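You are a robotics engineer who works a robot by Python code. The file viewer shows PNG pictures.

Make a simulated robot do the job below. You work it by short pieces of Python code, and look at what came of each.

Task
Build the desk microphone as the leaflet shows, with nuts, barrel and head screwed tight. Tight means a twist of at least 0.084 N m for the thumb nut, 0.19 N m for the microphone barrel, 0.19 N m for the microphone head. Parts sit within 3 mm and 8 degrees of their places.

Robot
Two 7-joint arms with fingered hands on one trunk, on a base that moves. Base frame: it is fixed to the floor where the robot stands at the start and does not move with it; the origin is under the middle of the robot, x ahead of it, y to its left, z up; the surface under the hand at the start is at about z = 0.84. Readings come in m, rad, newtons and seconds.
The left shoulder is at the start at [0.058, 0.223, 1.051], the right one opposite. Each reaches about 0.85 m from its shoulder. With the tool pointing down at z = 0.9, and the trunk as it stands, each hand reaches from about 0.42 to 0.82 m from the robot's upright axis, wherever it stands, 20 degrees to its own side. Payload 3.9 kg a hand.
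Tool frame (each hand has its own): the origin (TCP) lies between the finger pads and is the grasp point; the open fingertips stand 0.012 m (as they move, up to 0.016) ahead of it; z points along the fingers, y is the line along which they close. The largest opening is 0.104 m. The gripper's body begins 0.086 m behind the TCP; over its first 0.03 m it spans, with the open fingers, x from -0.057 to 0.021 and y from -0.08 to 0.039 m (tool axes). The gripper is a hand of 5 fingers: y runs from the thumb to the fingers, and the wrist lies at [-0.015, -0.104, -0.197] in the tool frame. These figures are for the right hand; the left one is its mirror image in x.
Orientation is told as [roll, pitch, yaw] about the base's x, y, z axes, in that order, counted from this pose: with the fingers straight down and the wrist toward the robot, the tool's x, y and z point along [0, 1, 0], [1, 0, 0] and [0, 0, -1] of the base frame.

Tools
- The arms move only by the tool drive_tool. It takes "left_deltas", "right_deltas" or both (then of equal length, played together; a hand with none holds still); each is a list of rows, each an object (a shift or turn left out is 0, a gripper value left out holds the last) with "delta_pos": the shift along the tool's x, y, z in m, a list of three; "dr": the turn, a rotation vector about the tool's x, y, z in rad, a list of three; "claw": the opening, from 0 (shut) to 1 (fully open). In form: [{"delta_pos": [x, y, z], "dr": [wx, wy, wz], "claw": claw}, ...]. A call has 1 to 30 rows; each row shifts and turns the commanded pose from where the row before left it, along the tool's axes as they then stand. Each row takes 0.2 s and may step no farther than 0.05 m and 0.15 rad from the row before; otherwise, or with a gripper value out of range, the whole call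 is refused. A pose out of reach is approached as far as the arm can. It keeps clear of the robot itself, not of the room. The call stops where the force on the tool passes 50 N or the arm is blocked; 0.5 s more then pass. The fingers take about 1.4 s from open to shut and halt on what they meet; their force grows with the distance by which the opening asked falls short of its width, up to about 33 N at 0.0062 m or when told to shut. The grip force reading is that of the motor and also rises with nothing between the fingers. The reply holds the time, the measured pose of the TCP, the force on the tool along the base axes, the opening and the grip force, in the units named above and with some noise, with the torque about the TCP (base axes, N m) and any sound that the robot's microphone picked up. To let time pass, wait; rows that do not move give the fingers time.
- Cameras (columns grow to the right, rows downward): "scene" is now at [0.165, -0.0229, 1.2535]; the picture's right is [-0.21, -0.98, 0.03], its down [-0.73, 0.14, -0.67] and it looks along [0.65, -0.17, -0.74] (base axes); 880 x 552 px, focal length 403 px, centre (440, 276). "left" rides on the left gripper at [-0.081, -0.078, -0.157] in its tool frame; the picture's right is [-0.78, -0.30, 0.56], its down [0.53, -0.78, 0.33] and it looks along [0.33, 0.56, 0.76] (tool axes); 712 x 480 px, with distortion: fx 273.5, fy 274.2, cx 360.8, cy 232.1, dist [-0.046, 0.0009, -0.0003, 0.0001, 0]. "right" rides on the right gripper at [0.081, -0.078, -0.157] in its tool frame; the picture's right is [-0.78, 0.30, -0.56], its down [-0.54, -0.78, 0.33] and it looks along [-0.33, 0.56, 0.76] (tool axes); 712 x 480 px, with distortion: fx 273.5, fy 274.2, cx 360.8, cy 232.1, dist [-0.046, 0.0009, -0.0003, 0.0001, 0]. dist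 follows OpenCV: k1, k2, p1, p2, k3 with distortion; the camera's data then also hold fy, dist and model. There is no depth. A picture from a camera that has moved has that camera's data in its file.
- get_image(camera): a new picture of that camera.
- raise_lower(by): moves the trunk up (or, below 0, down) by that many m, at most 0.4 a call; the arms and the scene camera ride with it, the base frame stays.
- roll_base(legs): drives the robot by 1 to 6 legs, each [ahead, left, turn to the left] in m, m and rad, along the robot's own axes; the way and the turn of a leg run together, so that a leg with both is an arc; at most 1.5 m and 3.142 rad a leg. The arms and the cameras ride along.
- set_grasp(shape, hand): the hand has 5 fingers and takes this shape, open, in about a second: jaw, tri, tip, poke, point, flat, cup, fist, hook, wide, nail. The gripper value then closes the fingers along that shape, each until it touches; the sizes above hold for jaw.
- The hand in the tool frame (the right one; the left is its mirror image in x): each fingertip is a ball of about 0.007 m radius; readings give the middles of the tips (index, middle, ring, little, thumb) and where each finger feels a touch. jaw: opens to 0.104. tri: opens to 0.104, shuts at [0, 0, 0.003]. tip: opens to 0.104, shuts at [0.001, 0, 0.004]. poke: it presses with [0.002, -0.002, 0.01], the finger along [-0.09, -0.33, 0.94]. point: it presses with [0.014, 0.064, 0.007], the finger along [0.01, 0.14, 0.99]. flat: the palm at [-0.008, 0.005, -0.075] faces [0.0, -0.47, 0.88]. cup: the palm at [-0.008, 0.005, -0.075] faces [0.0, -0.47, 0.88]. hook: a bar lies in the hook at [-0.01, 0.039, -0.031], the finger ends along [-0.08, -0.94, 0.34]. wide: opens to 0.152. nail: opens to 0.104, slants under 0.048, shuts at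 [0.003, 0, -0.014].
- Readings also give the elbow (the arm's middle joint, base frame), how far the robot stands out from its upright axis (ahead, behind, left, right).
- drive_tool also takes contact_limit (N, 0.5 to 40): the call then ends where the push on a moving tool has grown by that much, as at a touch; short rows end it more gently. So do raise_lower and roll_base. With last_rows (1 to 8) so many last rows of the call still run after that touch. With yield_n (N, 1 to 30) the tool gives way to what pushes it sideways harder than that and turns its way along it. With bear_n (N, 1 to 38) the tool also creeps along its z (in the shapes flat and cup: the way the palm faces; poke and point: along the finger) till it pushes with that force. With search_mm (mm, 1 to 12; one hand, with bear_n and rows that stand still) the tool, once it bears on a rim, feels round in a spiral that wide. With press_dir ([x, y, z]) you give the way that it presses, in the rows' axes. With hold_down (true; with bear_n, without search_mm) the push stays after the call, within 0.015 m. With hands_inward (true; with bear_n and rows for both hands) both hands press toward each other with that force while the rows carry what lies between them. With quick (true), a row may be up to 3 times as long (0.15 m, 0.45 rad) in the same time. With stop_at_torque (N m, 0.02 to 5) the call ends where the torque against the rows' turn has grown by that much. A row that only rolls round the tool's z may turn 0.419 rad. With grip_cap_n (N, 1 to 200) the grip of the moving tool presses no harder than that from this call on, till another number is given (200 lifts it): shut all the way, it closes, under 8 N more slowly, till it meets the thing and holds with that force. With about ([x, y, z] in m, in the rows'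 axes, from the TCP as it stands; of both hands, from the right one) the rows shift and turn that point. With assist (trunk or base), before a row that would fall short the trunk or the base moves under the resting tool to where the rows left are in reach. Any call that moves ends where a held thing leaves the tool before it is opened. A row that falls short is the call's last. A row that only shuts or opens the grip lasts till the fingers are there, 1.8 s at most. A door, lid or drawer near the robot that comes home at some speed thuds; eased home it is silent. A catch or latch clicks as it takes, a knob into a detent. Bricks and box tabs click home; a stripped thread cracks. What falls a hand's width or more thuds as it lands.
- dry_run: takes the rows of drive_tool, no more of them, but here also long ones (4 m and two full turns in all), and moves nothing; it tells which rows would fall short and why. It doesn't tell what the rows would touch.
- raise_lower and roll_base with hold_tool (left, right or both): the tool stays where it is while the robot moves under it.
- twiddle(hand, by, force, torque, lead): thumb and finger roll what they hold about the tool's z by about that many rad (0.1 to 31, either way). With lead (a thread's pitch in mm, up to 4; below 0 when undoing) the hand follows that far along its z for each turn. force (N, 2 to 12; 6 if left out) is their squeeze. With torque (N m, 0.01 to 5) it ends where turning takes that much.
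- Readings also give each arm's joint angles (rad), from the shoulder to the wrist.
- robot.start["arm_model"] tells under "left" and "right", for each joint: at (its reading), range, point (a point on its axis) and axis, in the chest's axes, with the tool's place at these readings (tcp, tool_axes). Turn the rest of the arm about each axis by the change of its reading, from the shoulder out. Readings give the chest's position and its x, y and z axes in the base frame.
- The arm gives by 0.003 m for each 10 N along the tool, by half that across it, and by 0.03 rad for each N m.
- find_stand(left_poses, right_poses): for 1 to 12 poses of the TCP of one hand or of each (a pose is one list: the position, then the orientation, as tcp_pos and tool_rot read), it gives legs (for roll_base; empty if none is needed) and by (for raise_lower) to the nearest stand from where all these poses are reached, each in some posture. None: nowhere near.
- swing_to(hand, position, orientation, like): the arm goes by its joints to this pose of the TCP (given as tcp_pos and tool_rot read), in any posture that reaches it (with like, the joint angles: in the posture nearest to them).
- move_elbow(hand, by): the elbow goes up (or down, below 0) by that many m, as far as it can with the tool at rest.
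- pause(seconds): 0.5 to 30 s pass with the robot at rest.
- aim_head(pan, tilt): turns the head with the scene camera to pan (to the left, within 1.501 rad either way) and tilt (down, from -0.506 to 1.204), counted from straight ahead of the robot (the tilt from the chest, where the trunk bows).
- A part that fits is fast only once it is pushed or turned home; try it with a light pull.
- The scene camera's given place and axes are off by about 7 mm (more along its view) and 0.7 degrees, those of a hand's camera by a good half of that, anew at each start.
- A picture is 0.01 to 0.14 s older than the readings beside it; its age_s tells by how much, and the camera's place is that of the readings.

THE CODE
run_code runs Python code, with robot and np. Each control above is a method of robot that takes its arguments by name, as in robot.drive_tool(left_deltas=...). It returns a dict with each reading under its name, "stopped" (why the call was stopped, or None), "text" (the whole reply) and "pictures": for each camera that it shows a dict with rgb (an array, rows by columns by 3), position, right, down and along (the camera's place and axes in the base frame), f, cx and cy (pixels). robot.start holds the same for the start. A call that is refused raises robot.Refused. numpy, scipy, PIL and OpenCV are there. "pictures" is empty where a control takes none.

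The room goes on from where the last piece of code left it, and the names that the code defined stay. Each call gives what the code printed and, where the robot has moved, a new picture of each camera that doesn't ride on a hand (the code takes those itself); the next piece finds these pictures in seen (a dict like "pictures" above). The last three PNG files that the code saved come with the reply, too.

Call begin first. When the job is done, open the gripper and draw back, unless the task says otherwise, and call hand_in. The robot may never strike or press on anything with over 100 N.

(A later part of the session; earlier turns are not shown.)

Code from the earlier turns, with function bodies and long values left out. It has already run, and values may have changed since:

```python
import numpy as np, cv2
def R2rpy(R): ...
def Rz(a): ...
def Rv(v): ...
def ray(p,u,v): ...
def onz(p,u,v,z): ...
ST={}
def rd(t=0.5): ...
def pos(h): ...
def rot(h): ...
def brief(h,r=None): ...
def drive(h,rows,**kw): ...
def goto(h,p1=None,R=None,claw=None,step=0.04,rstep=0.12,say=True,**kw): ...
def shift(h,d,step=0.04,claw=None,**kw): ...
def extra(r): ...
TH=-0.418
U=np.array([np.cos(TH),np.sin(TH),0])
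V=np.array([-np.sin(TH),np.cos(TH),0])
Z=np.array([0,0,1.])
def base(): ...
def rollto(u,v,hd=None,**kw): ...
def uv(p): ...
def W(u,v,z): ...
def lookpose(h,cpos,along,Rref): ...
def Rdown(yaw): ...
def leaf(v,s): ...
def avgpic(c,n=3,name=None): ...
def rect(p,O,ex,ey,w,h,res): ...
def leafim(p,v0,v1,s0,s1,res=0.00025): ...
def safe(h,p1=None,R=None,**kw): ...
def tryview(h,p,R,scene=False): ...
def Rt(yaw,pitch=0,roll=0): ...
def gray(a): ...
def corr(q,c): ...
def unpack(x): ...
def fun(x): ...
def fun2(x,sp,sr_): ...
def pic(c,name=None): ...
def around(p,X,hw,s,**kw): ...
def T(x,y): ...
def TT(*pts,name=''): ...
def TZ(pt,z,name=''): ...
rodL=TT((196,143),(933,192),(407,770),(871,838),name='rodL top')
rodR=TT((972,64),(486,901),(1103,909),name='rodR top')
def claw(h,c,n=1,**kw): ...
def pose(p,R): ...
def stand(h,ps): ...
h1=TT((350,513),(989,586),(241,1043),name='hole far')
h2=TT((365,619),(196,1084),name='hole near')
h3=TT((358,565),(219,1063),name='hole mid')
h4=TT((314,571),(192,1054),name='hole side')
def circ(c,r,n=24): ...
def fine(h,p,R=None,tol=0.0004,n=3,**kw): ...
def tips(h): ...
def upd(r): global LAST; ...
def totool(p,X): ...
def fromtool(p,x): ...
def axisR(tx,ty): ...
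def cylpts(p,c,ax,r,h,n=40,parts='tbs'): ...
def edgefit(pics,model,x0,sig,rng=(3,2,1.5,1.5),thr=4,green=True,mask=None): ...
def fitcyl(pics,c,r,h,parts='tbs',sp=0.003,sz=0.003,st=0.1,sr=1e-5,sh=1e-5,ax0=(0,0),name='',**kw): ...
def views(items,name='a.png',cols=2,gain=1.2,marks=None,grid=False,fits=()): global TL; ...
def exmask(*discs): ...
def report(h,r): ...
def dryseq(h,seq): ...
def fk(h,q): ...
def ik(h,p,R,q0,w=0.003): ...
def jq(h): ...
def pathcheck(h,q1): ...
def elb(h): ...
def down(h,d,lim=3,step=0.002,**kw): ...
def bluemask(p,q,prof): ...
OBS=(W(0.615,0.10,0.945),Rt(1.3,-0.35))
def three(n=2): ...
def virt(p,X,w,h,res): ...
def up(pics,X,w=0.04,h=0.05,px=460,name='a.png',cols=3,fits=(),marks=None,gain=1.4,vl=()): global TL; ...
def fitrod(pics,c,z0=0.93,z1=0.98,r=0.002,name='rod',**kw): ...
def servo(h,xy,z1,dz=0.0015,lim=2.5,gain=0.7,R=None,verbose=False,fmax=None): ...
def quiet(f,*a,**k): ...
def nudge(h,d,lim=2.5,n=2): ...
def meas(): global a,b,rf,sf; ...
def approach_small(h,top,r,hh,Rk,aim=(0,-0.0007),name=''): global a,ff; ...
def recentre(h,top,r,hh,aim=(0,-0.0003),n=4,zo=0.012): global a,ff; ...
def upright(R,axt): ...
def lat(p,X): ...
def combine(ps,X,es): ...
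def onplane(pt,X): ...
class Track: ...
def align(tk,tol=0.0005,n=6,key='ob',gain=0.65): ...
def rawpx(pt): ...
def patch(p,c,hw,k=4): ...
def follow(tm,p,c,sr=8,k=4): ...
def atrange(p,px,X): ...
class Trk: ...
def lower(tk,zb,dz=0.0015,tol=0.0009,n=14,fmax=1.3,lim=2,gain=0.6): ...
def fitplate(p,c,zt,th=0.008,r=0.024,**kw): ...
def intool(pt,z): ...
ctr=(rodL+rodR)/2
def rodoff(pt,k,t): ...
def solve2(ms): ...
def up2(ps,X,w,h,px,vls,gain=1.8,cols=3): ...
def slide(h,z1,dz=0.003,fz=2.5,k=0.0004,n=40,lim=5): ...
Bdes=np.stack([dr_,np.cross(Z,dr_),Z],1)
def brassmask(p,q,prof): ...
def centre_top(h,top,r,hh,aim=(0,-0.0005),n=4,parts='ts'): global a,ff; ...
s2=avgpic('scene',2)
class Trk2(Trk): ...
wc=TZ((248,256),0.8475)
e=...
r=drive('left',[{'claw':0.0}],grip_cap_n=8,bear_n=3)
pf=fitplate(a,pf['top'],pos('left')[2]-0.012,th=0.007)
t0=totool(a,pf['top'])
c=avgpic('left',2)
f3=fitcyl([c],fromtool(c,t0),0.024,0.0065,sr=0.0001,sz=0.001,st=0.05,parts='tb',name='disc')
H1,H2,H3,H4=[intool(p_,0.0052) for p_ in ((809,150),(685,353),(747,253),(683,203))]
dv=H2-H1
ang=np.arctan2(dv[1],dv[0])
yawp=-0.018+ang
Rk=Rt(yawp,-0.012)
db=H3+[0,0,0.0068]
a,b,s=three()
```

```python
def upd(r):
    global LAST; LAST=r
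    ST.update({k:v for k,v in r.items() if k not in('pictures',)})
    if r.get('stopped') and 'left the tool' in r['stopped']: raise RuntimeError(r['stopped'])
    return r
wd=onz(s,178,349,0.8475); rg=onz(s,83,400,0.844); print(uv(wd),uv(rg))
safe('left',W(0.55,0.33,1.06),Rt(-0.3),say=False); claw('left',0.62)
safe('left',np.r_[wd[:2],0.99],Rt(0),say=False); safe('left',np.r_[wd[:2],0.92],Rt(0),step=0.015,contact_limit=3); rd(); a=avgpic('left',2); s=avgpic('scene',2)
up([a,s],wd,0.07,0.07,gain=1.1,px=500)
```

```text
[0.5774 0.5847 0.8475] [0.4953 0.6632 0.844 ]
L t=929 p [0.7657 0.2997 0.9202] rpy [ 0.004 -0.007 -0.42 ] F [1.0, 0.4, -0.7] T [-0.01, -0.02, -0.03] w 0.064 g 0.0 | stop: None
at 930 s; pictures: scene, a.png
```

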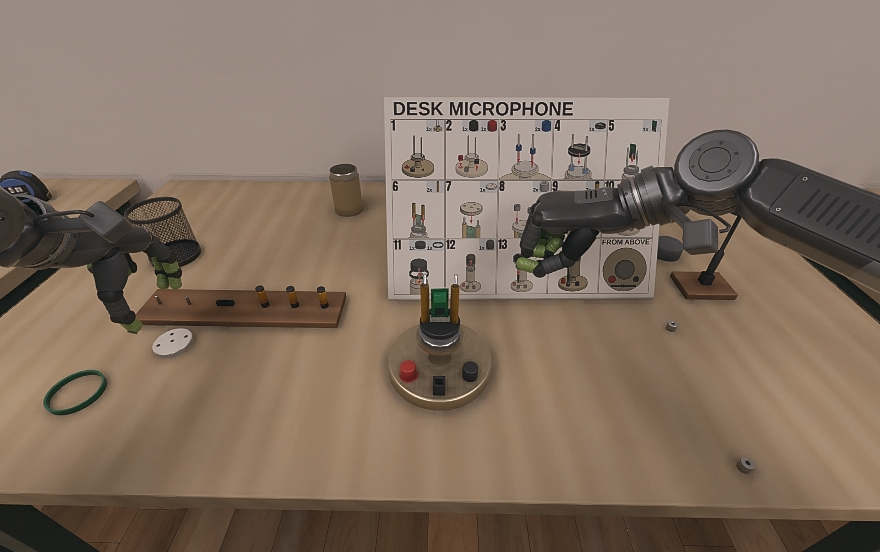

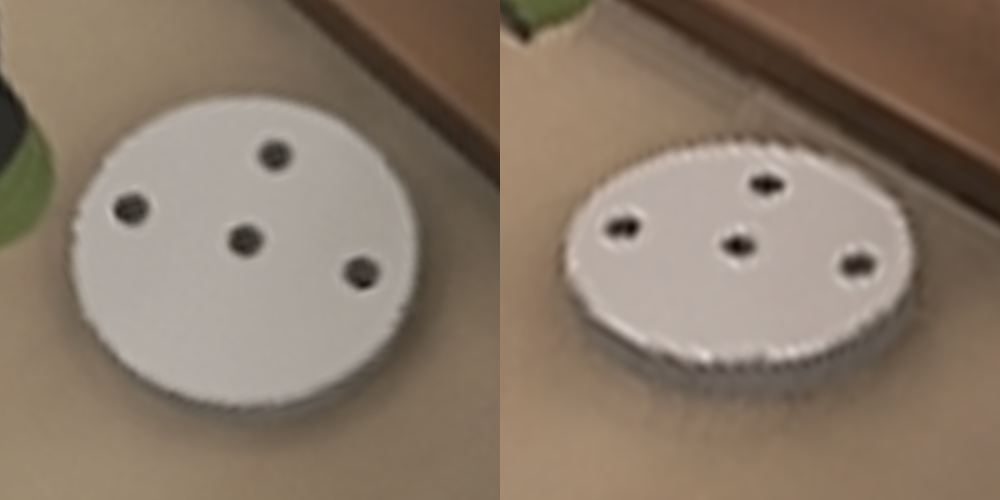

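```python
g1,g2,g3,g4=[TZ(p_,0.8475) for p_ in ((131,209),(361,272),(245,240),(275,155))]
dv=uv(g1-g2); yw=np.arctan2(dv[1],dv[0])-np.pi/2; print('yaw',yw,np.arctan2(*uv(g4-g3)[[1,0]]))
Rk=Rt(yw,-0.012); wc=g3
print('rack front edge',uv(onz(s,240,322,0.8505)),'socket',uv(onz(s,225.5,301,0.8565)))
safe('left',np.r_[wc[:2],0.90],Rk,step=0.015,contact_limit=3)
goto('left',np.r_[wc[:2],0.865],Rk,step=0.008,contact_limit=3,say=False); rd(); a=avgpic('left',2); s=avgpic('scene',2)
views([(a,wc,(80,70),3.5),(s,wc,(56,49),5)],gain=1.3)
```

```text
[0.5696 0.6011 0.8475]
 [0.5863 0.5717 0.8475]
 [0.578  0.5865 0.8475]
 [0.5906 0.5936 0.8475]
yaw 0.5172178597046577 0.5156088169564664
rack front edge [0.6104 0.5043 0.8505] socket [0.6485 0.5391 0.8565]
L t=931 p [0.7656 0.3    0.9014] rpy [ 0.002 -0.01   0.102] F [-0.6, 0.0, -0.3] T [-0.01, -0.01, -0.02] w 0.064 g 0.1 | stop: None
at 934 s; pictures: scene, a.png
```

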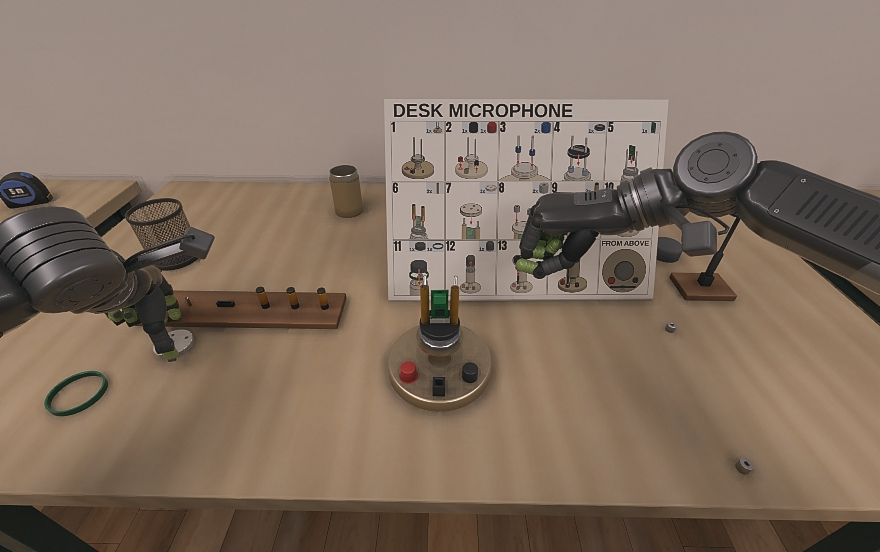

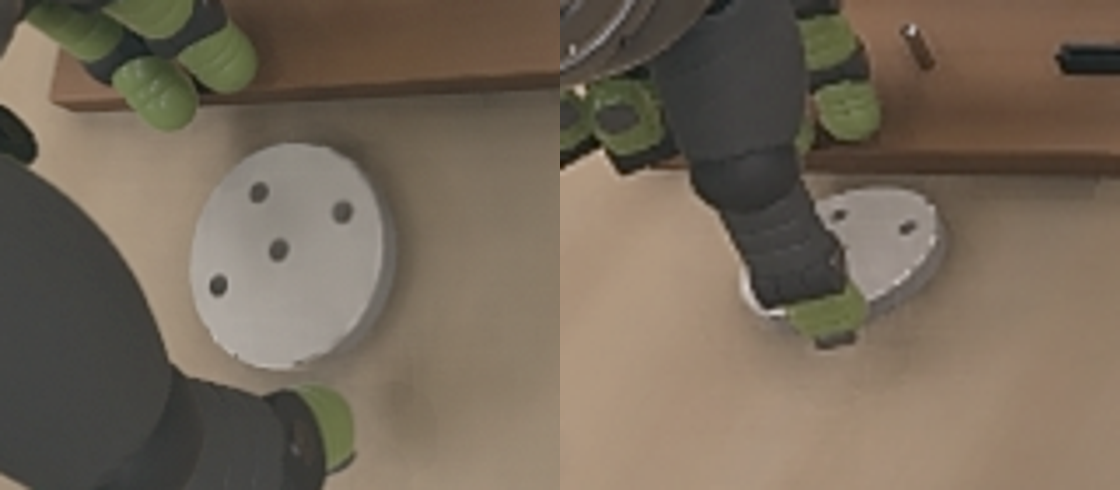

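```python
shift('left',[0,0,0.035],step=0.01)
Rk=Rt(1.3,-0.012); print(dryseq('left',[(np.r_[wc[:2],0.90],Rk),(np.r_[wc[:2],0.85],Rk)]))
safe('left',np.r_[wc[:2],0.90],Rk); elb('left')
goto('left',np.r_[wc[:2],0.868],Rk,step=0.008,contact_limit=3,say=False); rd(); a=avgpic('left',2)
goto('left',np.r_[wc[:2],0.859],Rk,step=0.004,contact_limit=3,say=False); down('left',0.012,2.5); tips('left')
pf=dict(top=wc)
for i in range(4):
    a=avgpic('left',2); pf=fitplate(a,pf['top'],pos('left')[2]-0.012,th=0.007,rng=(4,3,2,1.5)); t=totool(a,pf['top']); print(t*1000,pf['h'],pf['r'])
    e=t[:2]-[0.0003,0.0003]
    if (abs(e[0])<0.001 and abs(e[1])<0.0015) or i==3: break
    nudge('left',[0,0,0.0015]); nudge('left',rot('left')@np.r_[0.6*e,0]); quiet(down,'left',0.005,2.5)
views([(a,wc,(80,70),3.5)],gain=1.3,fits=[pf])
```

```text
every row is in reach
L t=937 p [0.767  0.2999 0.9004] rpy [-0.007 -0.012  0.881] F [-0.2, 0.1, -0.2] T [-0.02, -0.05, 0.03] w 0.064 g 0.1 | stop: None
elbow [0.3042 0.6832 1.0622] [ 1.791  0.895 -1.491  1.676  0.995 -1.962  1.918]
down: [0.5802 0.5881 0.852 ] F [ 0.2 -0.3  0.8] w 0.0641 stop: stopped in row 6 (left hand): the force on the tool changed  []
tips [[-8.9, 38.0, 3.0], [8.8, 38.9, 3.0], [0.1, -39.2, 2.7]] w 0.0641 g 0.1 ['left_touch: [-, -, -, -, [-0.0038, -0.045, 0.0112]]']
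[ 2.6741 -2.3072  4.9936] 0.0069426392971975075 0.023965272370520957
[1.3698 0.4066 5.005 ] 0.007034267896581163 0.024093733589329428
[-0.2059  0.4404  4.9985] 0.006746841717744996 0.024079276566514055
at 951 s; pictures: scene, a.png
```

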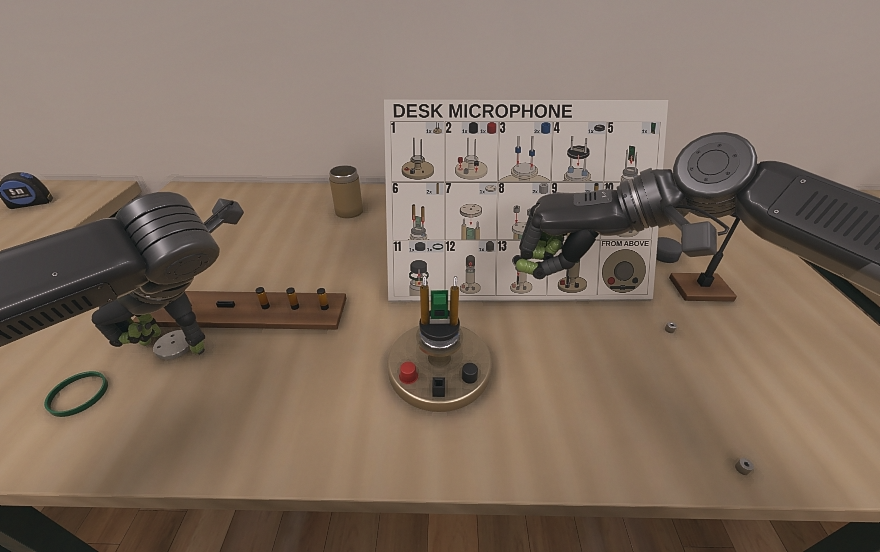

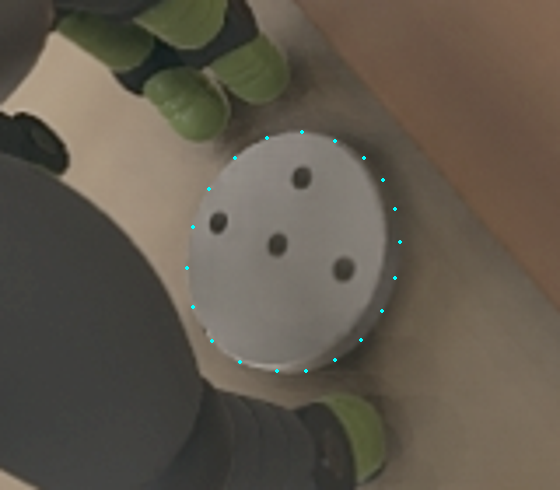

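```python
r=drive('left',[{'claw':0.0}],grip_cap_n=5,bear_n=3); tips('left')
a=avgpic('left',1); pf=fitplate(a,pf['top'],pos('left')[2]-0.012,th=0.007); t0=totool(a,pf['top']); print(t0)
shift('left',[0,0,0.033],step=0.007); tips('left')
R2=Rt(1.3-0.535,-0.012); sk=W(0.6475,0.5405,0.8565); db=t0+[0,-0.0008,0.007]
goto('left',sk+[0,0,0.016]-R2@db,R2,step=0.012,rstep=0.08); rd(); tips('left')
e=(sk-(pos('left')+rot('left')@db))*[1,1,0]; print(uv(e))
nudge('left',0.8*e-[0,0,0.008],n=1); e=(sk-(pos('left')+rot('left')@db))*[1,1,0]; print(uv(e))
nudge('left',0.7*e-[0,0,0.003],n=1); s=avgpic('scene',1)
down('left',0.008,1.8,step=0.0015); tips('left'); print(uv(pos('left')+rot('left')@db))
a=avgpic('left',1); s2=avgpic('scene',1)
up([s,s2,a],sk+[0,0,0.01],0.09,0.07,gain=1.3,marks=[sk])
```

```text
tips [[-9.2, 27.2, 4.4], [8.7, 26.7, 4.3], [-0.1, -32.2, 3.4]] w 0.0422 g 5.2 ['left_touch: [[-0.0067, 0.0225, 0.0049], [0.0071, 0.0224, 0.0052], -, -, [-0.001, -0.0283, 0.0069]]', "left joints allow a turn about the tool's z of: [4.363, -1.571]"]
[-0.0007 -0.0002  0.005 ]
tips [[-9.2, 27.2, 4.4], [8.7, 26.7, 4.3], [-0.1, -32.2, 3.4]] w 0.0418 g 4.7 ['left_touch: [[-0.0076, 0.0223, 0.0028], [0.0071, 0.0221, 0.0057], -, -, [-0.0006, -0.0261, 0.0046]]', "left joints allow a turn about the tool's z of: [3.665, -1.571]"]
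Traceback (most recent call last):
  File "code115", line 6, in <module>
    goto('left',sk+[0,0,0.016]-R2@db,R2,step=0.012,rstep=0.08); rd(); tips('left')
    ~~~~^^^^^^^^^^^^^^^^^^^^^^^^^^^^^^^^^^^^^^^^^^^^^^^^^^^^^^
  File "code112", line 5, in upd
    if r.get('stopped') and 'left the tool' in r['stopped']: raise RuntimeError(r['stopped'])
                                                             ^^^^^^^^^^^^^^^^^^^^^^^^^^^^^^^^
RuntimeError: stopped in row 5 (left hand): the held thing left the tool; the commanded pose is now the measured one
at 956 s; pictures: scene
```

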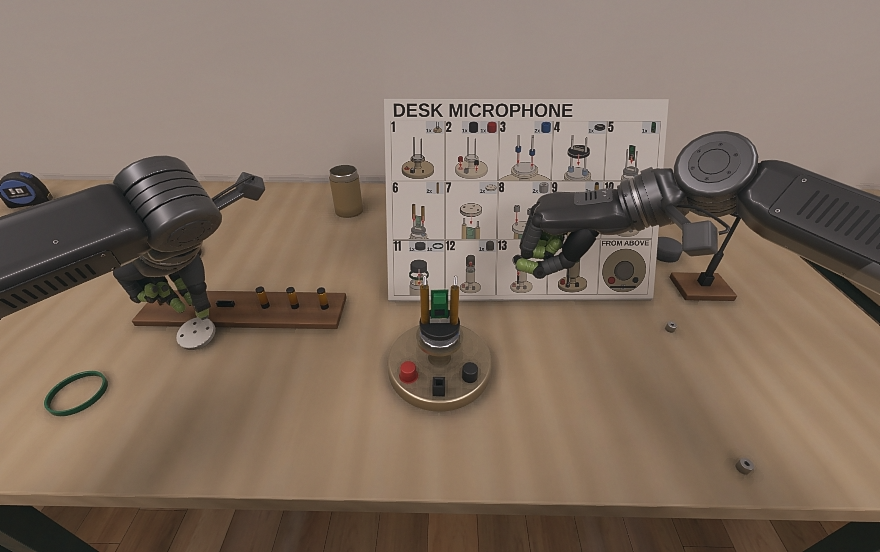

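```python
rd(); brief('left'); shift('left',[0,0,0.03],step=0.01); claw('left',0.62); rd(); a=avgpic('left',2); s=avgpic('scene',2)
wd=onz(s,195,332,0.852); print(uv(wd))
safe('left',np.r_[wd[:2],0.93],Rt(0.0)); rd(); b=avgpic('left',2); s=avgpic('scene',2)
up([a,b,s],wd,0.075,0.07,gain=1.1)
```

```text
L t=957 p [0.7886 0.2668 0.8831] rpy [ 0.01  -0.011  0.609] F [0.0, 0.9, 0.7] T [0.0, 0.0, 0.02] w 0.0 g 4.2 | stop: None
[0.5909 0.5595 0.852 ]
L t=962 p [0.7668 0.2689 0.9297] rpy [ 0.     0.    -0.419] F [0.1, 0.2, 0.1] T [-0.02, 0.02, -0.02] w 0.0633 g 0.1 | stop: None
at 962 s; pictures: scene, a.png
```

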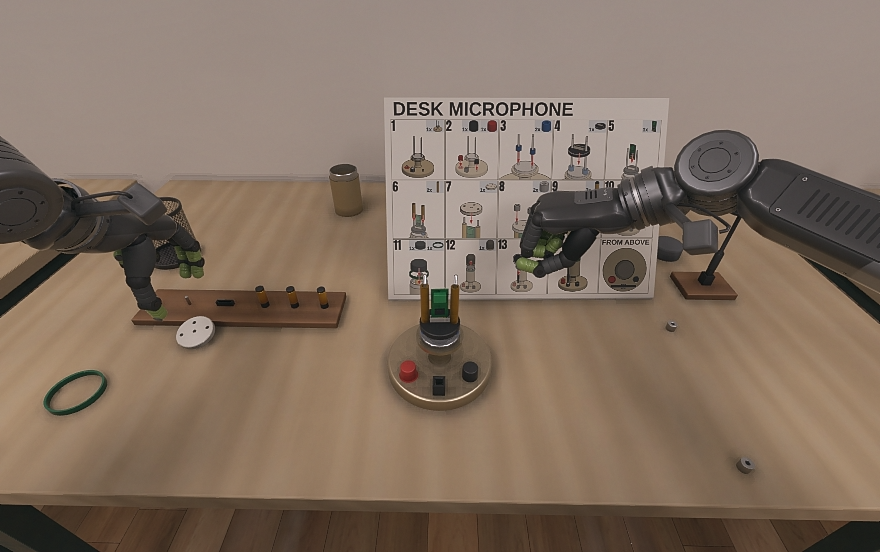

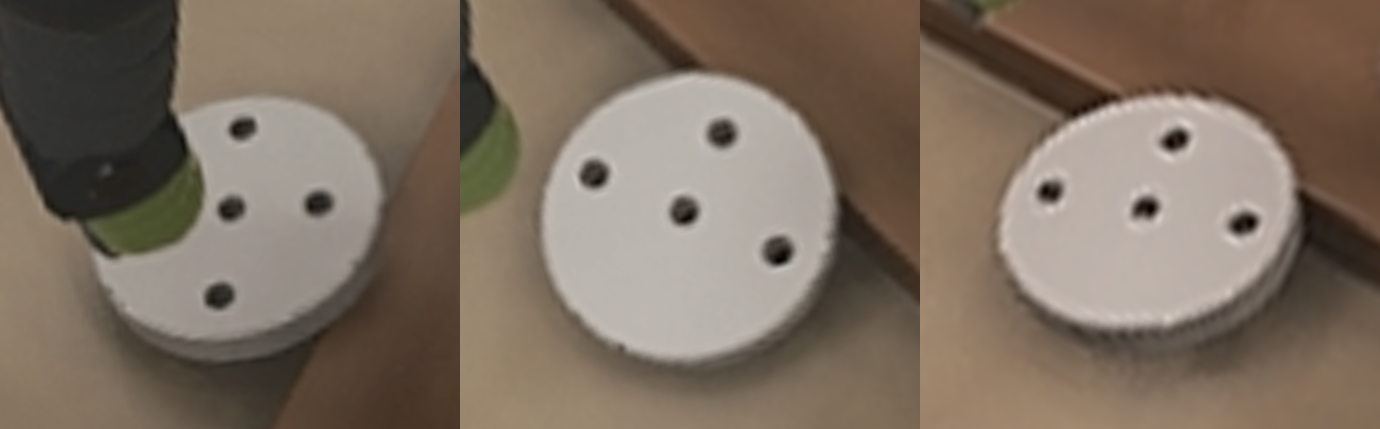

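```python
g1=TT((243,127),(594,174),(1050,191)); g2=TT((219,295),(778,251),(1242,223)); g3=TT((231,208),(684,211),(1145,207)); g4=TT((318,203),(722,133),(1175,139))
df=fitcyl([a,b,s],g3,0.024,0.007,sr=1e-4,st=0.1,ax0=tuple(np.cross(Z,-0.23*U)[:2]),parts='tb',name='disc')
nz=df['ax']; dv=g1-g2; print('hole line yaw',np.arctan2(dv@V,dv@U)-np.pi/2)
for y in (-1.57,1.57):
    R_=Rv(np.cross(Z,nz))@Rt(y); q,e=ik('left',g3,R_,jq('left')); print(y,q,round(e,4),uv(fk('left',q)[2][3]),dryseq('left',[(g3+[0,0,0.07],R_),(g3,R_)]))
    R_=Rt(y-0.47); q,e=ik('left',np.r_[ctr[:2],1.0],R_,q); print('  place',q,round(e,4),uv(fk('left',q)[2][3]))
```

```text
[0.585  0.5762 0.8515] [0.0002, 0.0004, 0.0003]
 [0.5961 0.5443 0.8549] [0.0002, 0.0003, 0.0003]
 [0.5905 0.5603 0.8532] [0.0002, 0.0003, 0.0002]
 [0.6036 0.5652 0.857 ] [0.0003, 0.0004, 0.0003]
disc top [0.5908 0.5602 0.8523] bot [0.5925 0.5603 0.8455] lean(u,v) deg [-14.3  -0.8] r 0.0241 h 0.0070 {'n': [54, 60, 55], 'inl': 127, 'med': 0.22}
hole line yaw 0.3365566345337545
-1.57 [ 1.424   1.0326 -1.0593  1.3432  1.9176 -1.3886 -1.4097] 0.0 [0.2624 0.7141 0.997 ] every row is in reach
  place [ 1.8789  0.2589 -1.2848  1.1238  2.137  -1.6198 -1.0464] 0.0 [0.4049 0.5083 1.0947]
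1.57 [ 1.9581  0.8166 -1.8879  1.727   1.1001 -1.7743  2.5157] 0.0 [0.32   0.6682 1.0899] every row is in reach
  place [ 2.3911 -0.0698 -1.96    1.3125  1.8236 -1.8173  2.2554] 0.0001 [0.352  0.4017 1.2364]
at 962 s; pictures: scene
```

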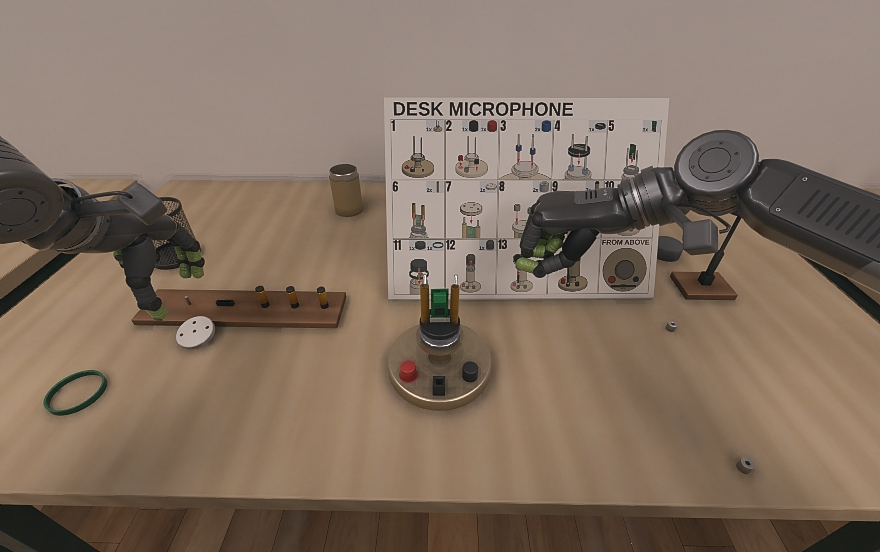

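```python
Rk=Rv(np.cross(Z,nz)*0.65)@Rt(-1.57,-0.02); mid=(g3+df['top'])/2-0.0035*nz; print(uv(mid))
tg_=mid-Rk@[0,0.0003,0.0036]
safe('left',tg_+[0,0,0.06],Rk); goto('left',tg_+[0,0,0.02],Rk,step=0.008,contact_limit=3,say=False); rd()
goto('left',tg_+[0,0,0.006],Rk,step=0.004,contact_limit=3,say=False); down('left',0.009,2.2,step=0.0015); tips('left')
ax0=tuple(np.cross(Z,nz)[:2])
for i in range(4):
    a=avgpic('left',2); pf=quiet(fitcyl,[a],mid+0.0035*nz,0.024,0.007,sr=1e-4,sz=2e-4,st=0.003,ax0=ax0,parts='kb',rng=(4,3,2,1.5)); t=totool(a,(pf['top']+pf['bot'])/2); print(t*1000)
    e=t[:2]-[0.0003,0.0003]
    if (abs(e[0])<0.001 and abs(e[1])<0.0015) or i==3: break
    nudge('left',[0,0,0.0015]); nudge('left',(rot('left')@np.r_[0.6*e,0])*[1,1,0]); quiet(down,'left',0.005,2.2)
s=avgpic('scene',2); tips('left')
views([(a,mid,(70,60),4),(s,mid,(47,40),6)],gain=1.3,fits=[pf])
```

```text
[0.5915 0.5603 0.8494]
L t=966 p [0.7686 0.2745 0.9121] rpy [ 0.166 -0.013 -1.988] F [-0.4, 0.5, 0.0] T [0.0, -0.02, 0.04] w 0.0633 g 0.0 | stop: None
down: [0.5909 0.5598 0.853 ] F [0.4 0.4 0.8] w 0.0637 stop: stopped in row 6 (left hand): the force on the tool changed  []
tips [[-9.1, 40.2, 4.2], [9.5, 40.3, 3.5], [0.2, -40.5, 2.5]] w 0.0637 g 0.0 ['left_touch: [[-0.0132, 0.0415, 0.0111], -, -, -, -]']
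[-0.089  -0.3813  3.647 ]
tips [[-9.1, 40.2, 4.2], [9.5, 40.3, 3.5], [0.2, -40.5, 2.5]] w 0.0637 g 0.0 ['left_touch: [[-0.0132, 0.0415, 0.0111], -, -, -, -]']
at 972 s; pictures: scene, a.png
```

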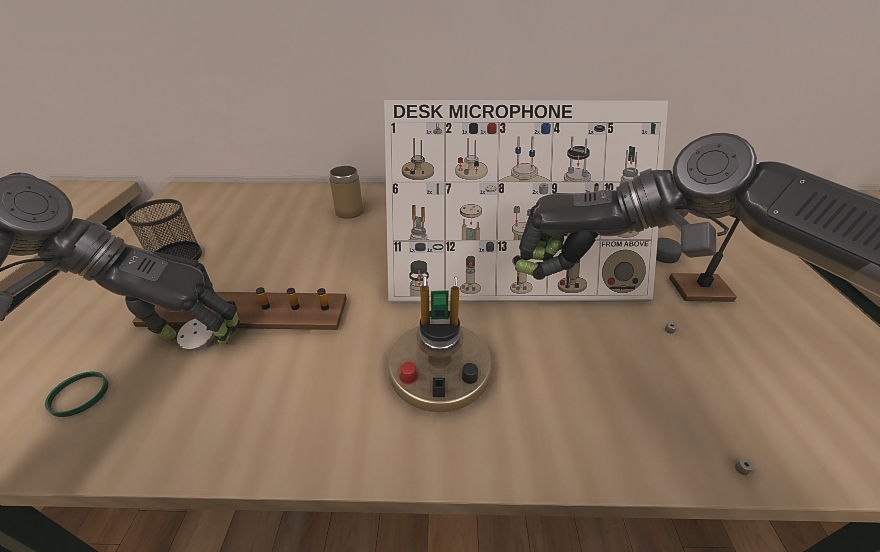

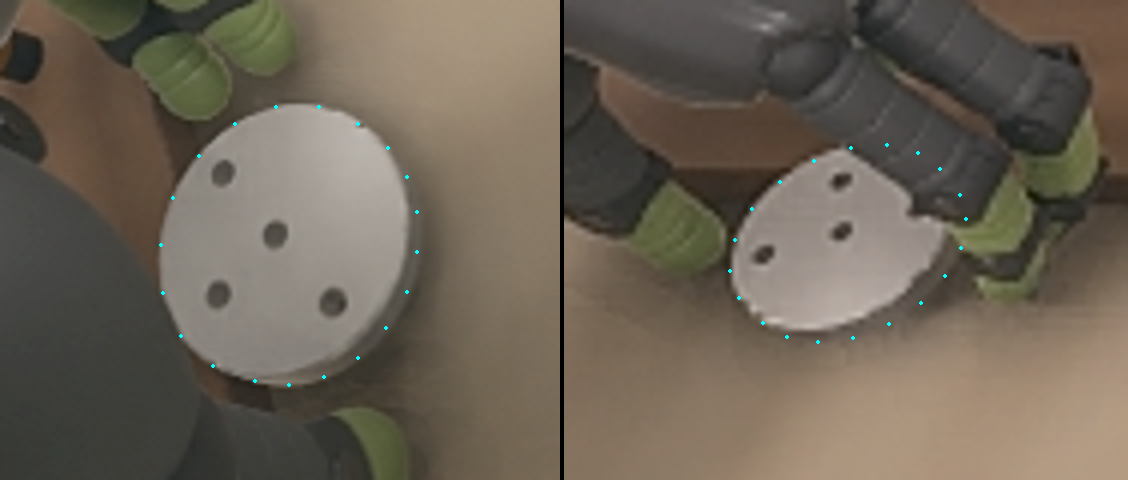

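```python
claw('left',0,grip_cap_n=9); rd(); tips('left')
shift('left',[0,0,0.012]-0.004*U,step=0.004); rd(); tips('left'); a=avgpic('left',2)
rd(8); tips('left'); c=avgpic('left',2)
for p_ in (a,c):
    f3=fitcyl([p_],fromtool(p_,[0,-0.0005,0.0002]),0.024,0.007,sr=0.0001,sz=0.001,st=0.1,ax0=ax0,parts='tb',name='disc',rng=(4,3,2,1.5)); print(totool(p_,f3['top']),totool(p_,f3['bot']))
views([(a,f3['top'],(50,50),5),(c,f3['top'],(50,50),5)],gain=1.2,fits=[f3])
```

```text
tips [[-8.8, 28.4, 5.3], [9.7, 27.5, 3.7], [0.3, -30.0, 2.8]] w 0.0427 g 9.6 ['left_touch: [[-0.0091, 0.0259, 0.0067], [0.008, 0.0235, 0.0035], -, -, [0.0003, -0.024, 0.003]]']
tips [[-8.8, 28.4, 5.3], [9.7, 27.5, 3.7], [0.3, -30.0, 2.8]] w 0.0422 g 9.3 ['left_touch: [[-0.0074, 0.0228, 0.0041], [0.008, 0.0223, 0.0042], -, -, [0.0003, -0.024, 0.0027]]']
tips [[-8.8, 28.4, 5.3], [9.7, 27.5, 3.7], [0.3, -30.0, 2.8]] w 0.0422 g 9.4 ['left_touch: [[-0.007, 0.0226, 0.0041], [0.0082, 0.0237, 0.0043], -, -, [0.0006, -0.0235, 0.0023]]']
disc top [0.5861 0.5603 0.8629] bot [0.5882 0.5602 0.8563] lean(u,v) deg [-17.3   0.8] r 0.0240 h 0.0070 {'n': [47], 'inl': 37, 'med': 0.12}
[-0.002   0.0004  0.0002] [-0.001   0.0005  0.0072]
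disc top [0.5862 0.5602 0.8629] bot [0.5883 0.5601 0.8563] lean(u,v) deg [-17.3   0.7] r 0.0240 h 0.0070 {'n': [47], 'inl': 37, 'med': 0.13}
[-0.0019  0.0005  0.0002] [-0.0009  0.0005  0.0071]
at 984 s; pictures: scene, a.png
```

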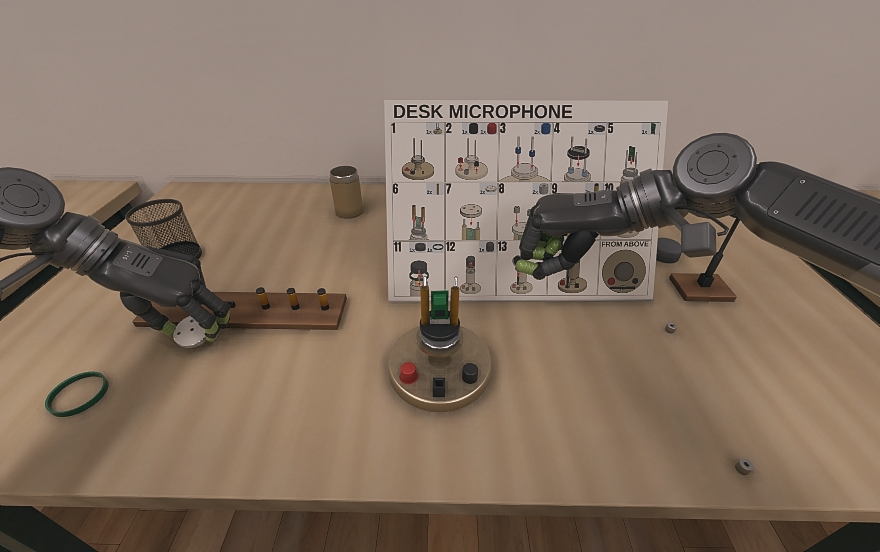

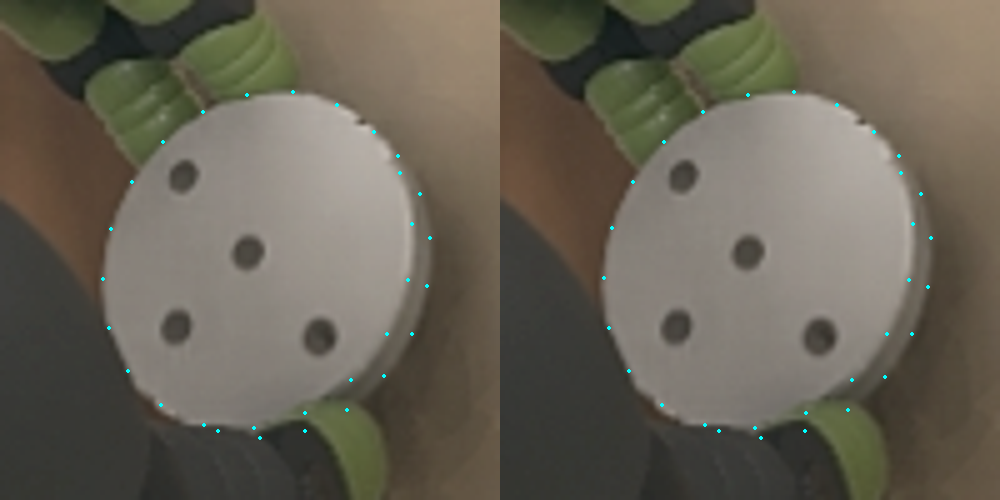

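```python
def onpl(pt,X,n):
    o,d=ray(*T(*pt)); return o+d*((X-o)@n)/(d@n)
Hs=[totool(c,onpl(p_,f3['top'],f3['ax'])) for p_ in ((683,176),(819,336),(748,252),(676,327))]; nt=c['R'].T@f3['ax']
print(Hs,np.linalg.norm(Hs[0]-Hs[1]),np.linalg.norm(Hs[2]-Hs[3]))
ev=Hs[1]-Hs[0]; ev-=nt*(ev@nt); ev/=np.linalg.norm(ev)
Rk=Bdes@np.stack([ev,np.cross(nt,ev),nt],1).T; print(R2rpy(Rk)-[0,0,TH],'side hole dir',uv(Rk@(Hs[3]-Hs[2])))
db=Hs[2]-0.007*nt
safe('left',W(0.57,0.55,0.93),step=0.015,say=False); safe('left',W(0.55,0.42,0.98),Rk,step=0.015,rstep=0.06,say=False); tips('left')
safe('left',W(0.545,0.32,1.035),Rk,step=0.015,say=False)
safe('left',np.r_[ctr[:2],1.025]-Rk@db,Rk,step=0.015,say=False); elb('left')
fine('left',np.r_[ctr[:2],1.004]-Rk@db,Rk,step=0.006,tol=0.001,n=2,contact_limit=3); tips('left')
a,b,s=three()
up([a,b,s],np.r_[ctr[:2],0.998],0.062,0.065,vl=[rodL,rodR],gain=1.2)
```

```text
[array([ 0.0043,  0.0165, -0.0008]), array([-0.0072, -0.0149,  0.001 ]), array([-0.0015,  0.0008,  0.0001]), array([ 0.012 , -0.0043, -0.0019])] 0.03350387340482976 0.014560662437964847
[-0.1466  0.0048 -1.9403] side hole dir [ 0.0146 -0.0002 -0.    ]
L t=985 p [0.7403 0.2731 0.9313] rpy [ 0.16  -0.008 -1.99 ] F [-0.6, 0.0, -0.4] T [0.02, 0.02, 0.0] w 0.0422 g 8.4 | stop: None
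  off by 0.0045 m 0.000 rad
tips [[-8.8, 28.4, 5.3], [9.7, 27.5, 3.7], [0.3, -30.0, 2.8]] w 0.0422 g 8.9 ['left_touch: [[-0.0069, 0.0227, 0.004], [0.0076, 0.0228, 0.0038], -, -, [-0.0001, -0.0236, 0.0026]]', "left joints allow a turn about the tool's z of: [0.349, -4.014]"]
elbow [0.4052 0.4819 1.1189] [ 1.948  0.185 -1.3    0.941  2.203 -1.737 -0.944]
L t=996 p [ 0.5848 -0.022   1.0117] rpy [-0.139  0.001 -2.361] F [0.0, 0.4, -1.0] T [0.01, -0.01, 0.0] w 0.0404 g 9.5 | stop: None
tips [[-8.0, 26.8, 5.2], [9.7, 27.5, 3.7], [0.3, -30.0, 2.8]] w 0.0404 g 9.5 ['left_touch: [[-0.0069, 0.0231, 0.0043], [0.0083, 0.0234, 0.0038], -, -, [0.0002, -0.0257, 0.0029]]']
at 996 s; pictures: scene, a.png
```

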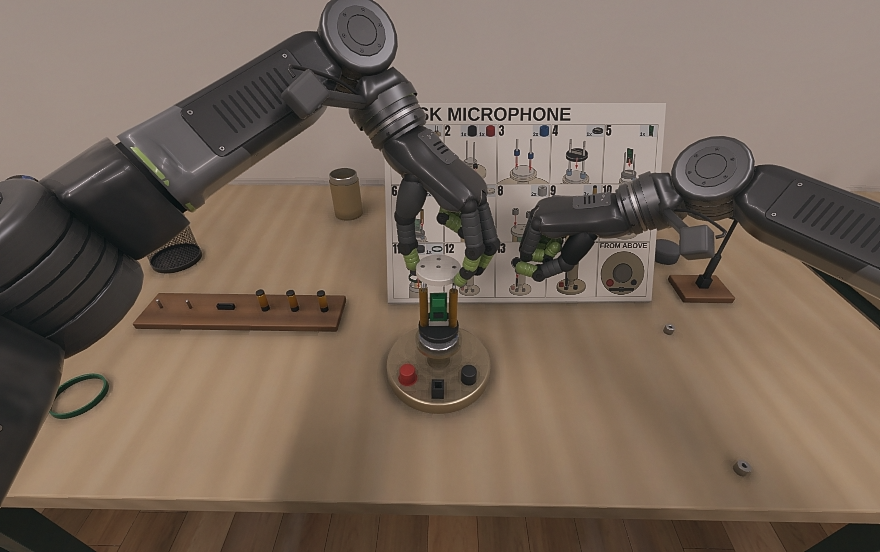

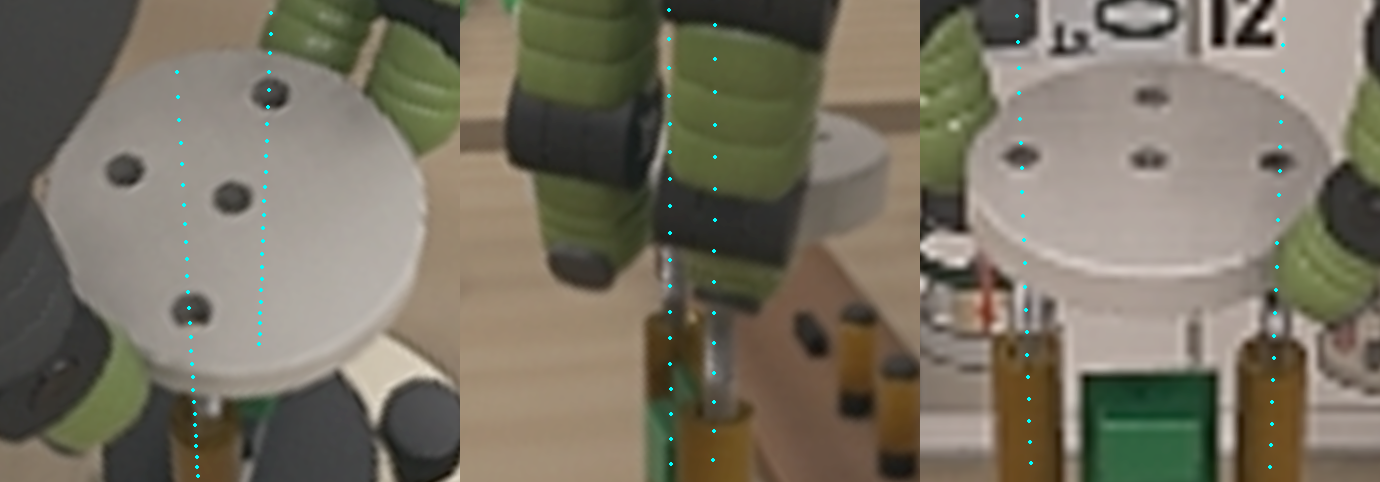

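```python
tk=Trk2('left',[(a,rawpx((191,311)),6,rawpx((191,311))),(s,rawpx((1060,170)),7,rawpx((1021,156)))],rodL,rr=0.0047).settargets([(0.935,0.955),(s,rawpx((1027,385)),7,rawpx((1026,300)))])
tk.meas(); align(tk,0.0006,4); lower(tk,1.0075,n=5)
a,b,s=three()
up([a,b,s],np.r_[ctr[:2],0.992],0.062,0.075,vl=[tk.Rd[0]['top']],gain=1.2,fits=[tk.Rd[0]])
```

```text
off [1.7 0.2] zb 1.0122 [1.0, 1.0] tcp [ 543.4  217.3 1011.7] F [-0.1  0.1  0.5] w 0.0404
off [1.7 0.1] zb 1.0122 [1.0, 1.0] tcp [ 543.4  217.2 1011.7] F [ 0.  -0.1  0.1] w 0.0404
off [-0.4 -0.1] zb 1.0119 [0.99, 0.98] tcp [ 540.6  216.2 1012.2] F [ 0.3 -0.2 -0.2] w 0.0404
off [-0.7  0.1] zb 1.0090 [0.97, 0.98] tcp [ 541.5  217.2 1009.6] F [ 0.4  0.2 -0.1] w 0.0404
off [-0.5  0. ] zb 1.0079 [0.97, 0.98] tcp [ 541.6  215.8 1007.4] F [-0.3  0.1 -0.1] w 0.0404
off [-0.3 -0.1] zb 1.0065 [0.96, 0.98] tcp [ 542.1  216.5 1007. ] F [ 0.2 -0.1  0.4] w 0.0405
end None
at 1002 s; pictures: scene, a.png
```

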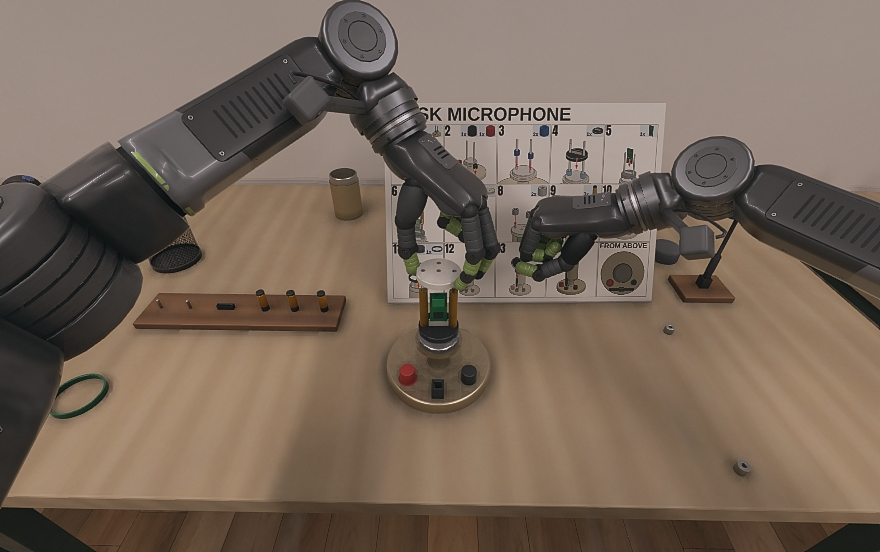

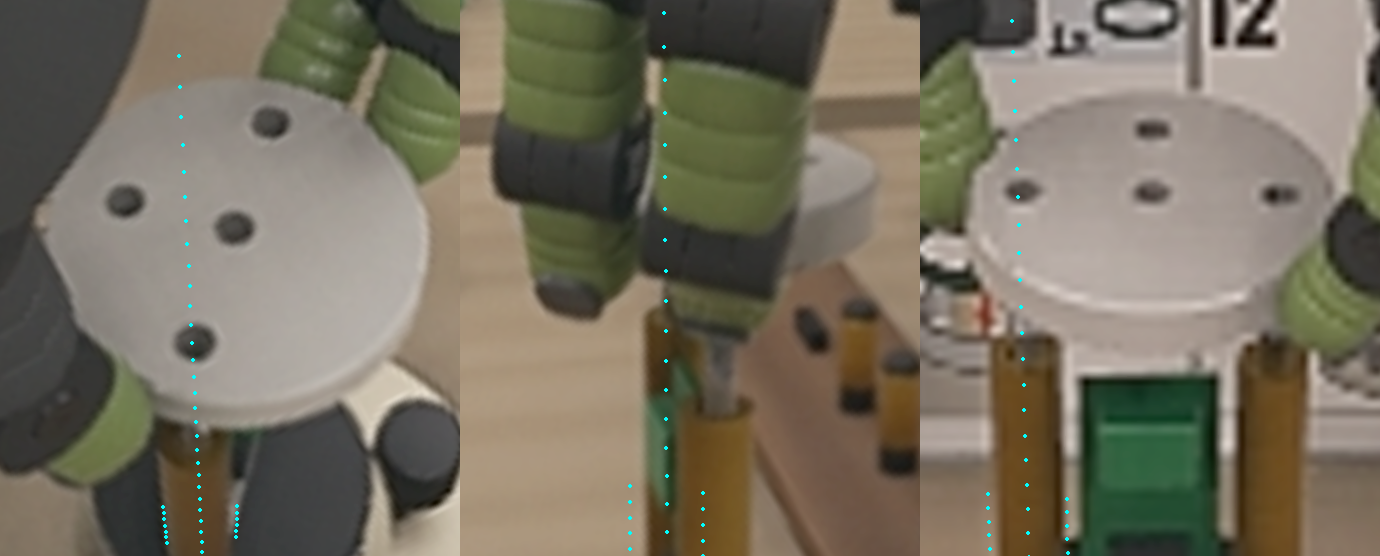

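```python
lower(tk,0.9985,n=12,fmax=1.6,lim=2.5)
a,b,s=three()
up([a,s],np.r_[ctr[:2],0.992],0.062,0.06,gain=1.2)
```

```text
off [-0.3  0.2] zb 1.0048 [0.96, 0.97] tcp [ 541.8  216.8 1004.1] F [ 0.1  0.  -0.1] w 0.0404
off [-0.1 -1. ] zb 1.0036 [0.97, 0.98] tcp [ 541.1  215.8 1004.2] F [ 0.2 -0.3  0.1] w 0.0405
off [0.3 0.4] zb 1.0032 [0.97, 0.97] tcp [ 543.3  217.  1003. ] F [ 0.3  0.6 -0.4] w 0.0405
off [-0.6  0.3] zb 1.0018 [0.97, 0.97] tcp [ 542.3  217.7 1002.7] F [-0.3  0.2 -0.7] w 0.0406
off [-0.6  0.2] zb 1.0008 [0.96, 0.98] tcp [ 542.7  216.8 1000.7] F [-0.2  0.  -0.2] w 0.0406
  target match 0.79
off [1.  0.3] zb 0.9997 [0.96, 0.98] tcp [542.2 217.7 999.2] F [-1.4 -0.9  0.7] w 0.0407
  target match 0.79
off [1.  0.3] zb 0.9998 [0.96, 0.98] tcp [542.2 217.7 999.2] F [-0.9 -0.1  0.4] w 0.0407
  target match 0.78
off [0.3 0.1] zb 0.9993 [0.96, 0.97] tcp [542.2 217.3 998.3] F [-0.1  0.2 -0.3] w 0.0407
  target match 0.75
off [0.9 0.2] zb 0.9984 [0.97, 0.98] tcp [542.2 216.8 998.7] F [-0.   0.1 -0.1] w 0.0407
end None
at 1014 s; pictures: scene, a.png
```

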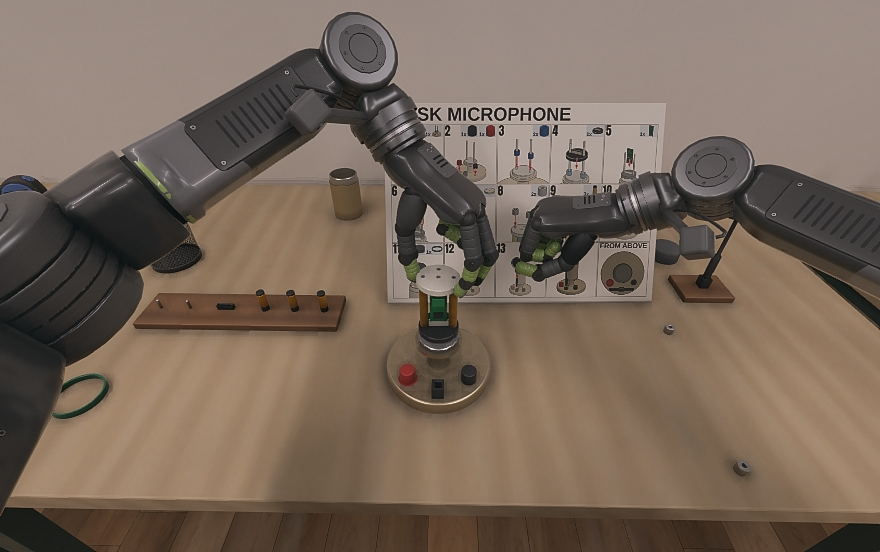

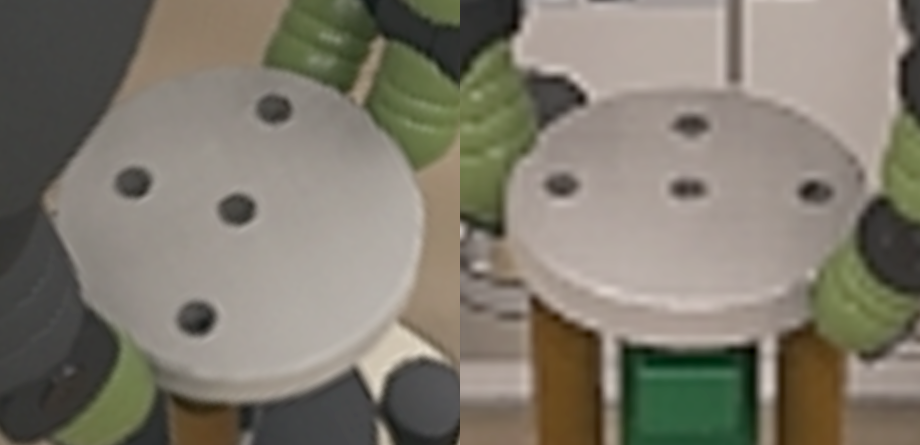

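```python
slide('left',0.984,dz=0.0015,fz=1.8,lim=3)
a=avgpic('left',1)
drive('left',[{'claw':c} for c in (0.44,0.48,0.52,0.56,0.6,0.6)]); rd()
shift('left',[0,0,0.04],step=0.005,contact_limit=3); print(ST['stopped'])
safe('left',W(0.55,0.32,1.06),Rt(-1.0),step=0.02,say=False); rd()
a,b,s=three()
up([a,b,s],np.r_[ctr[:2],0.965],0.065,0.09,gain=1.3,px=430)
```

```text
stop None
[0.5427 0.2154 0.9872] F [0.3 0.1 1.9]
tips [[-8.7, 27.6, 4.0], [9.7, 27.5, 3.7], [-0.2, -29.8, 2.9]] w 0.0405 g 9.6 ['left_touch: [[-0.0068, 0.0235, 0.0034], [0.0075, 0.0227, 0.0039], -, -, [-0.0006, -0.0241, 0.0031]]']
None
at 1030 s; pictures: scene, a.png
```

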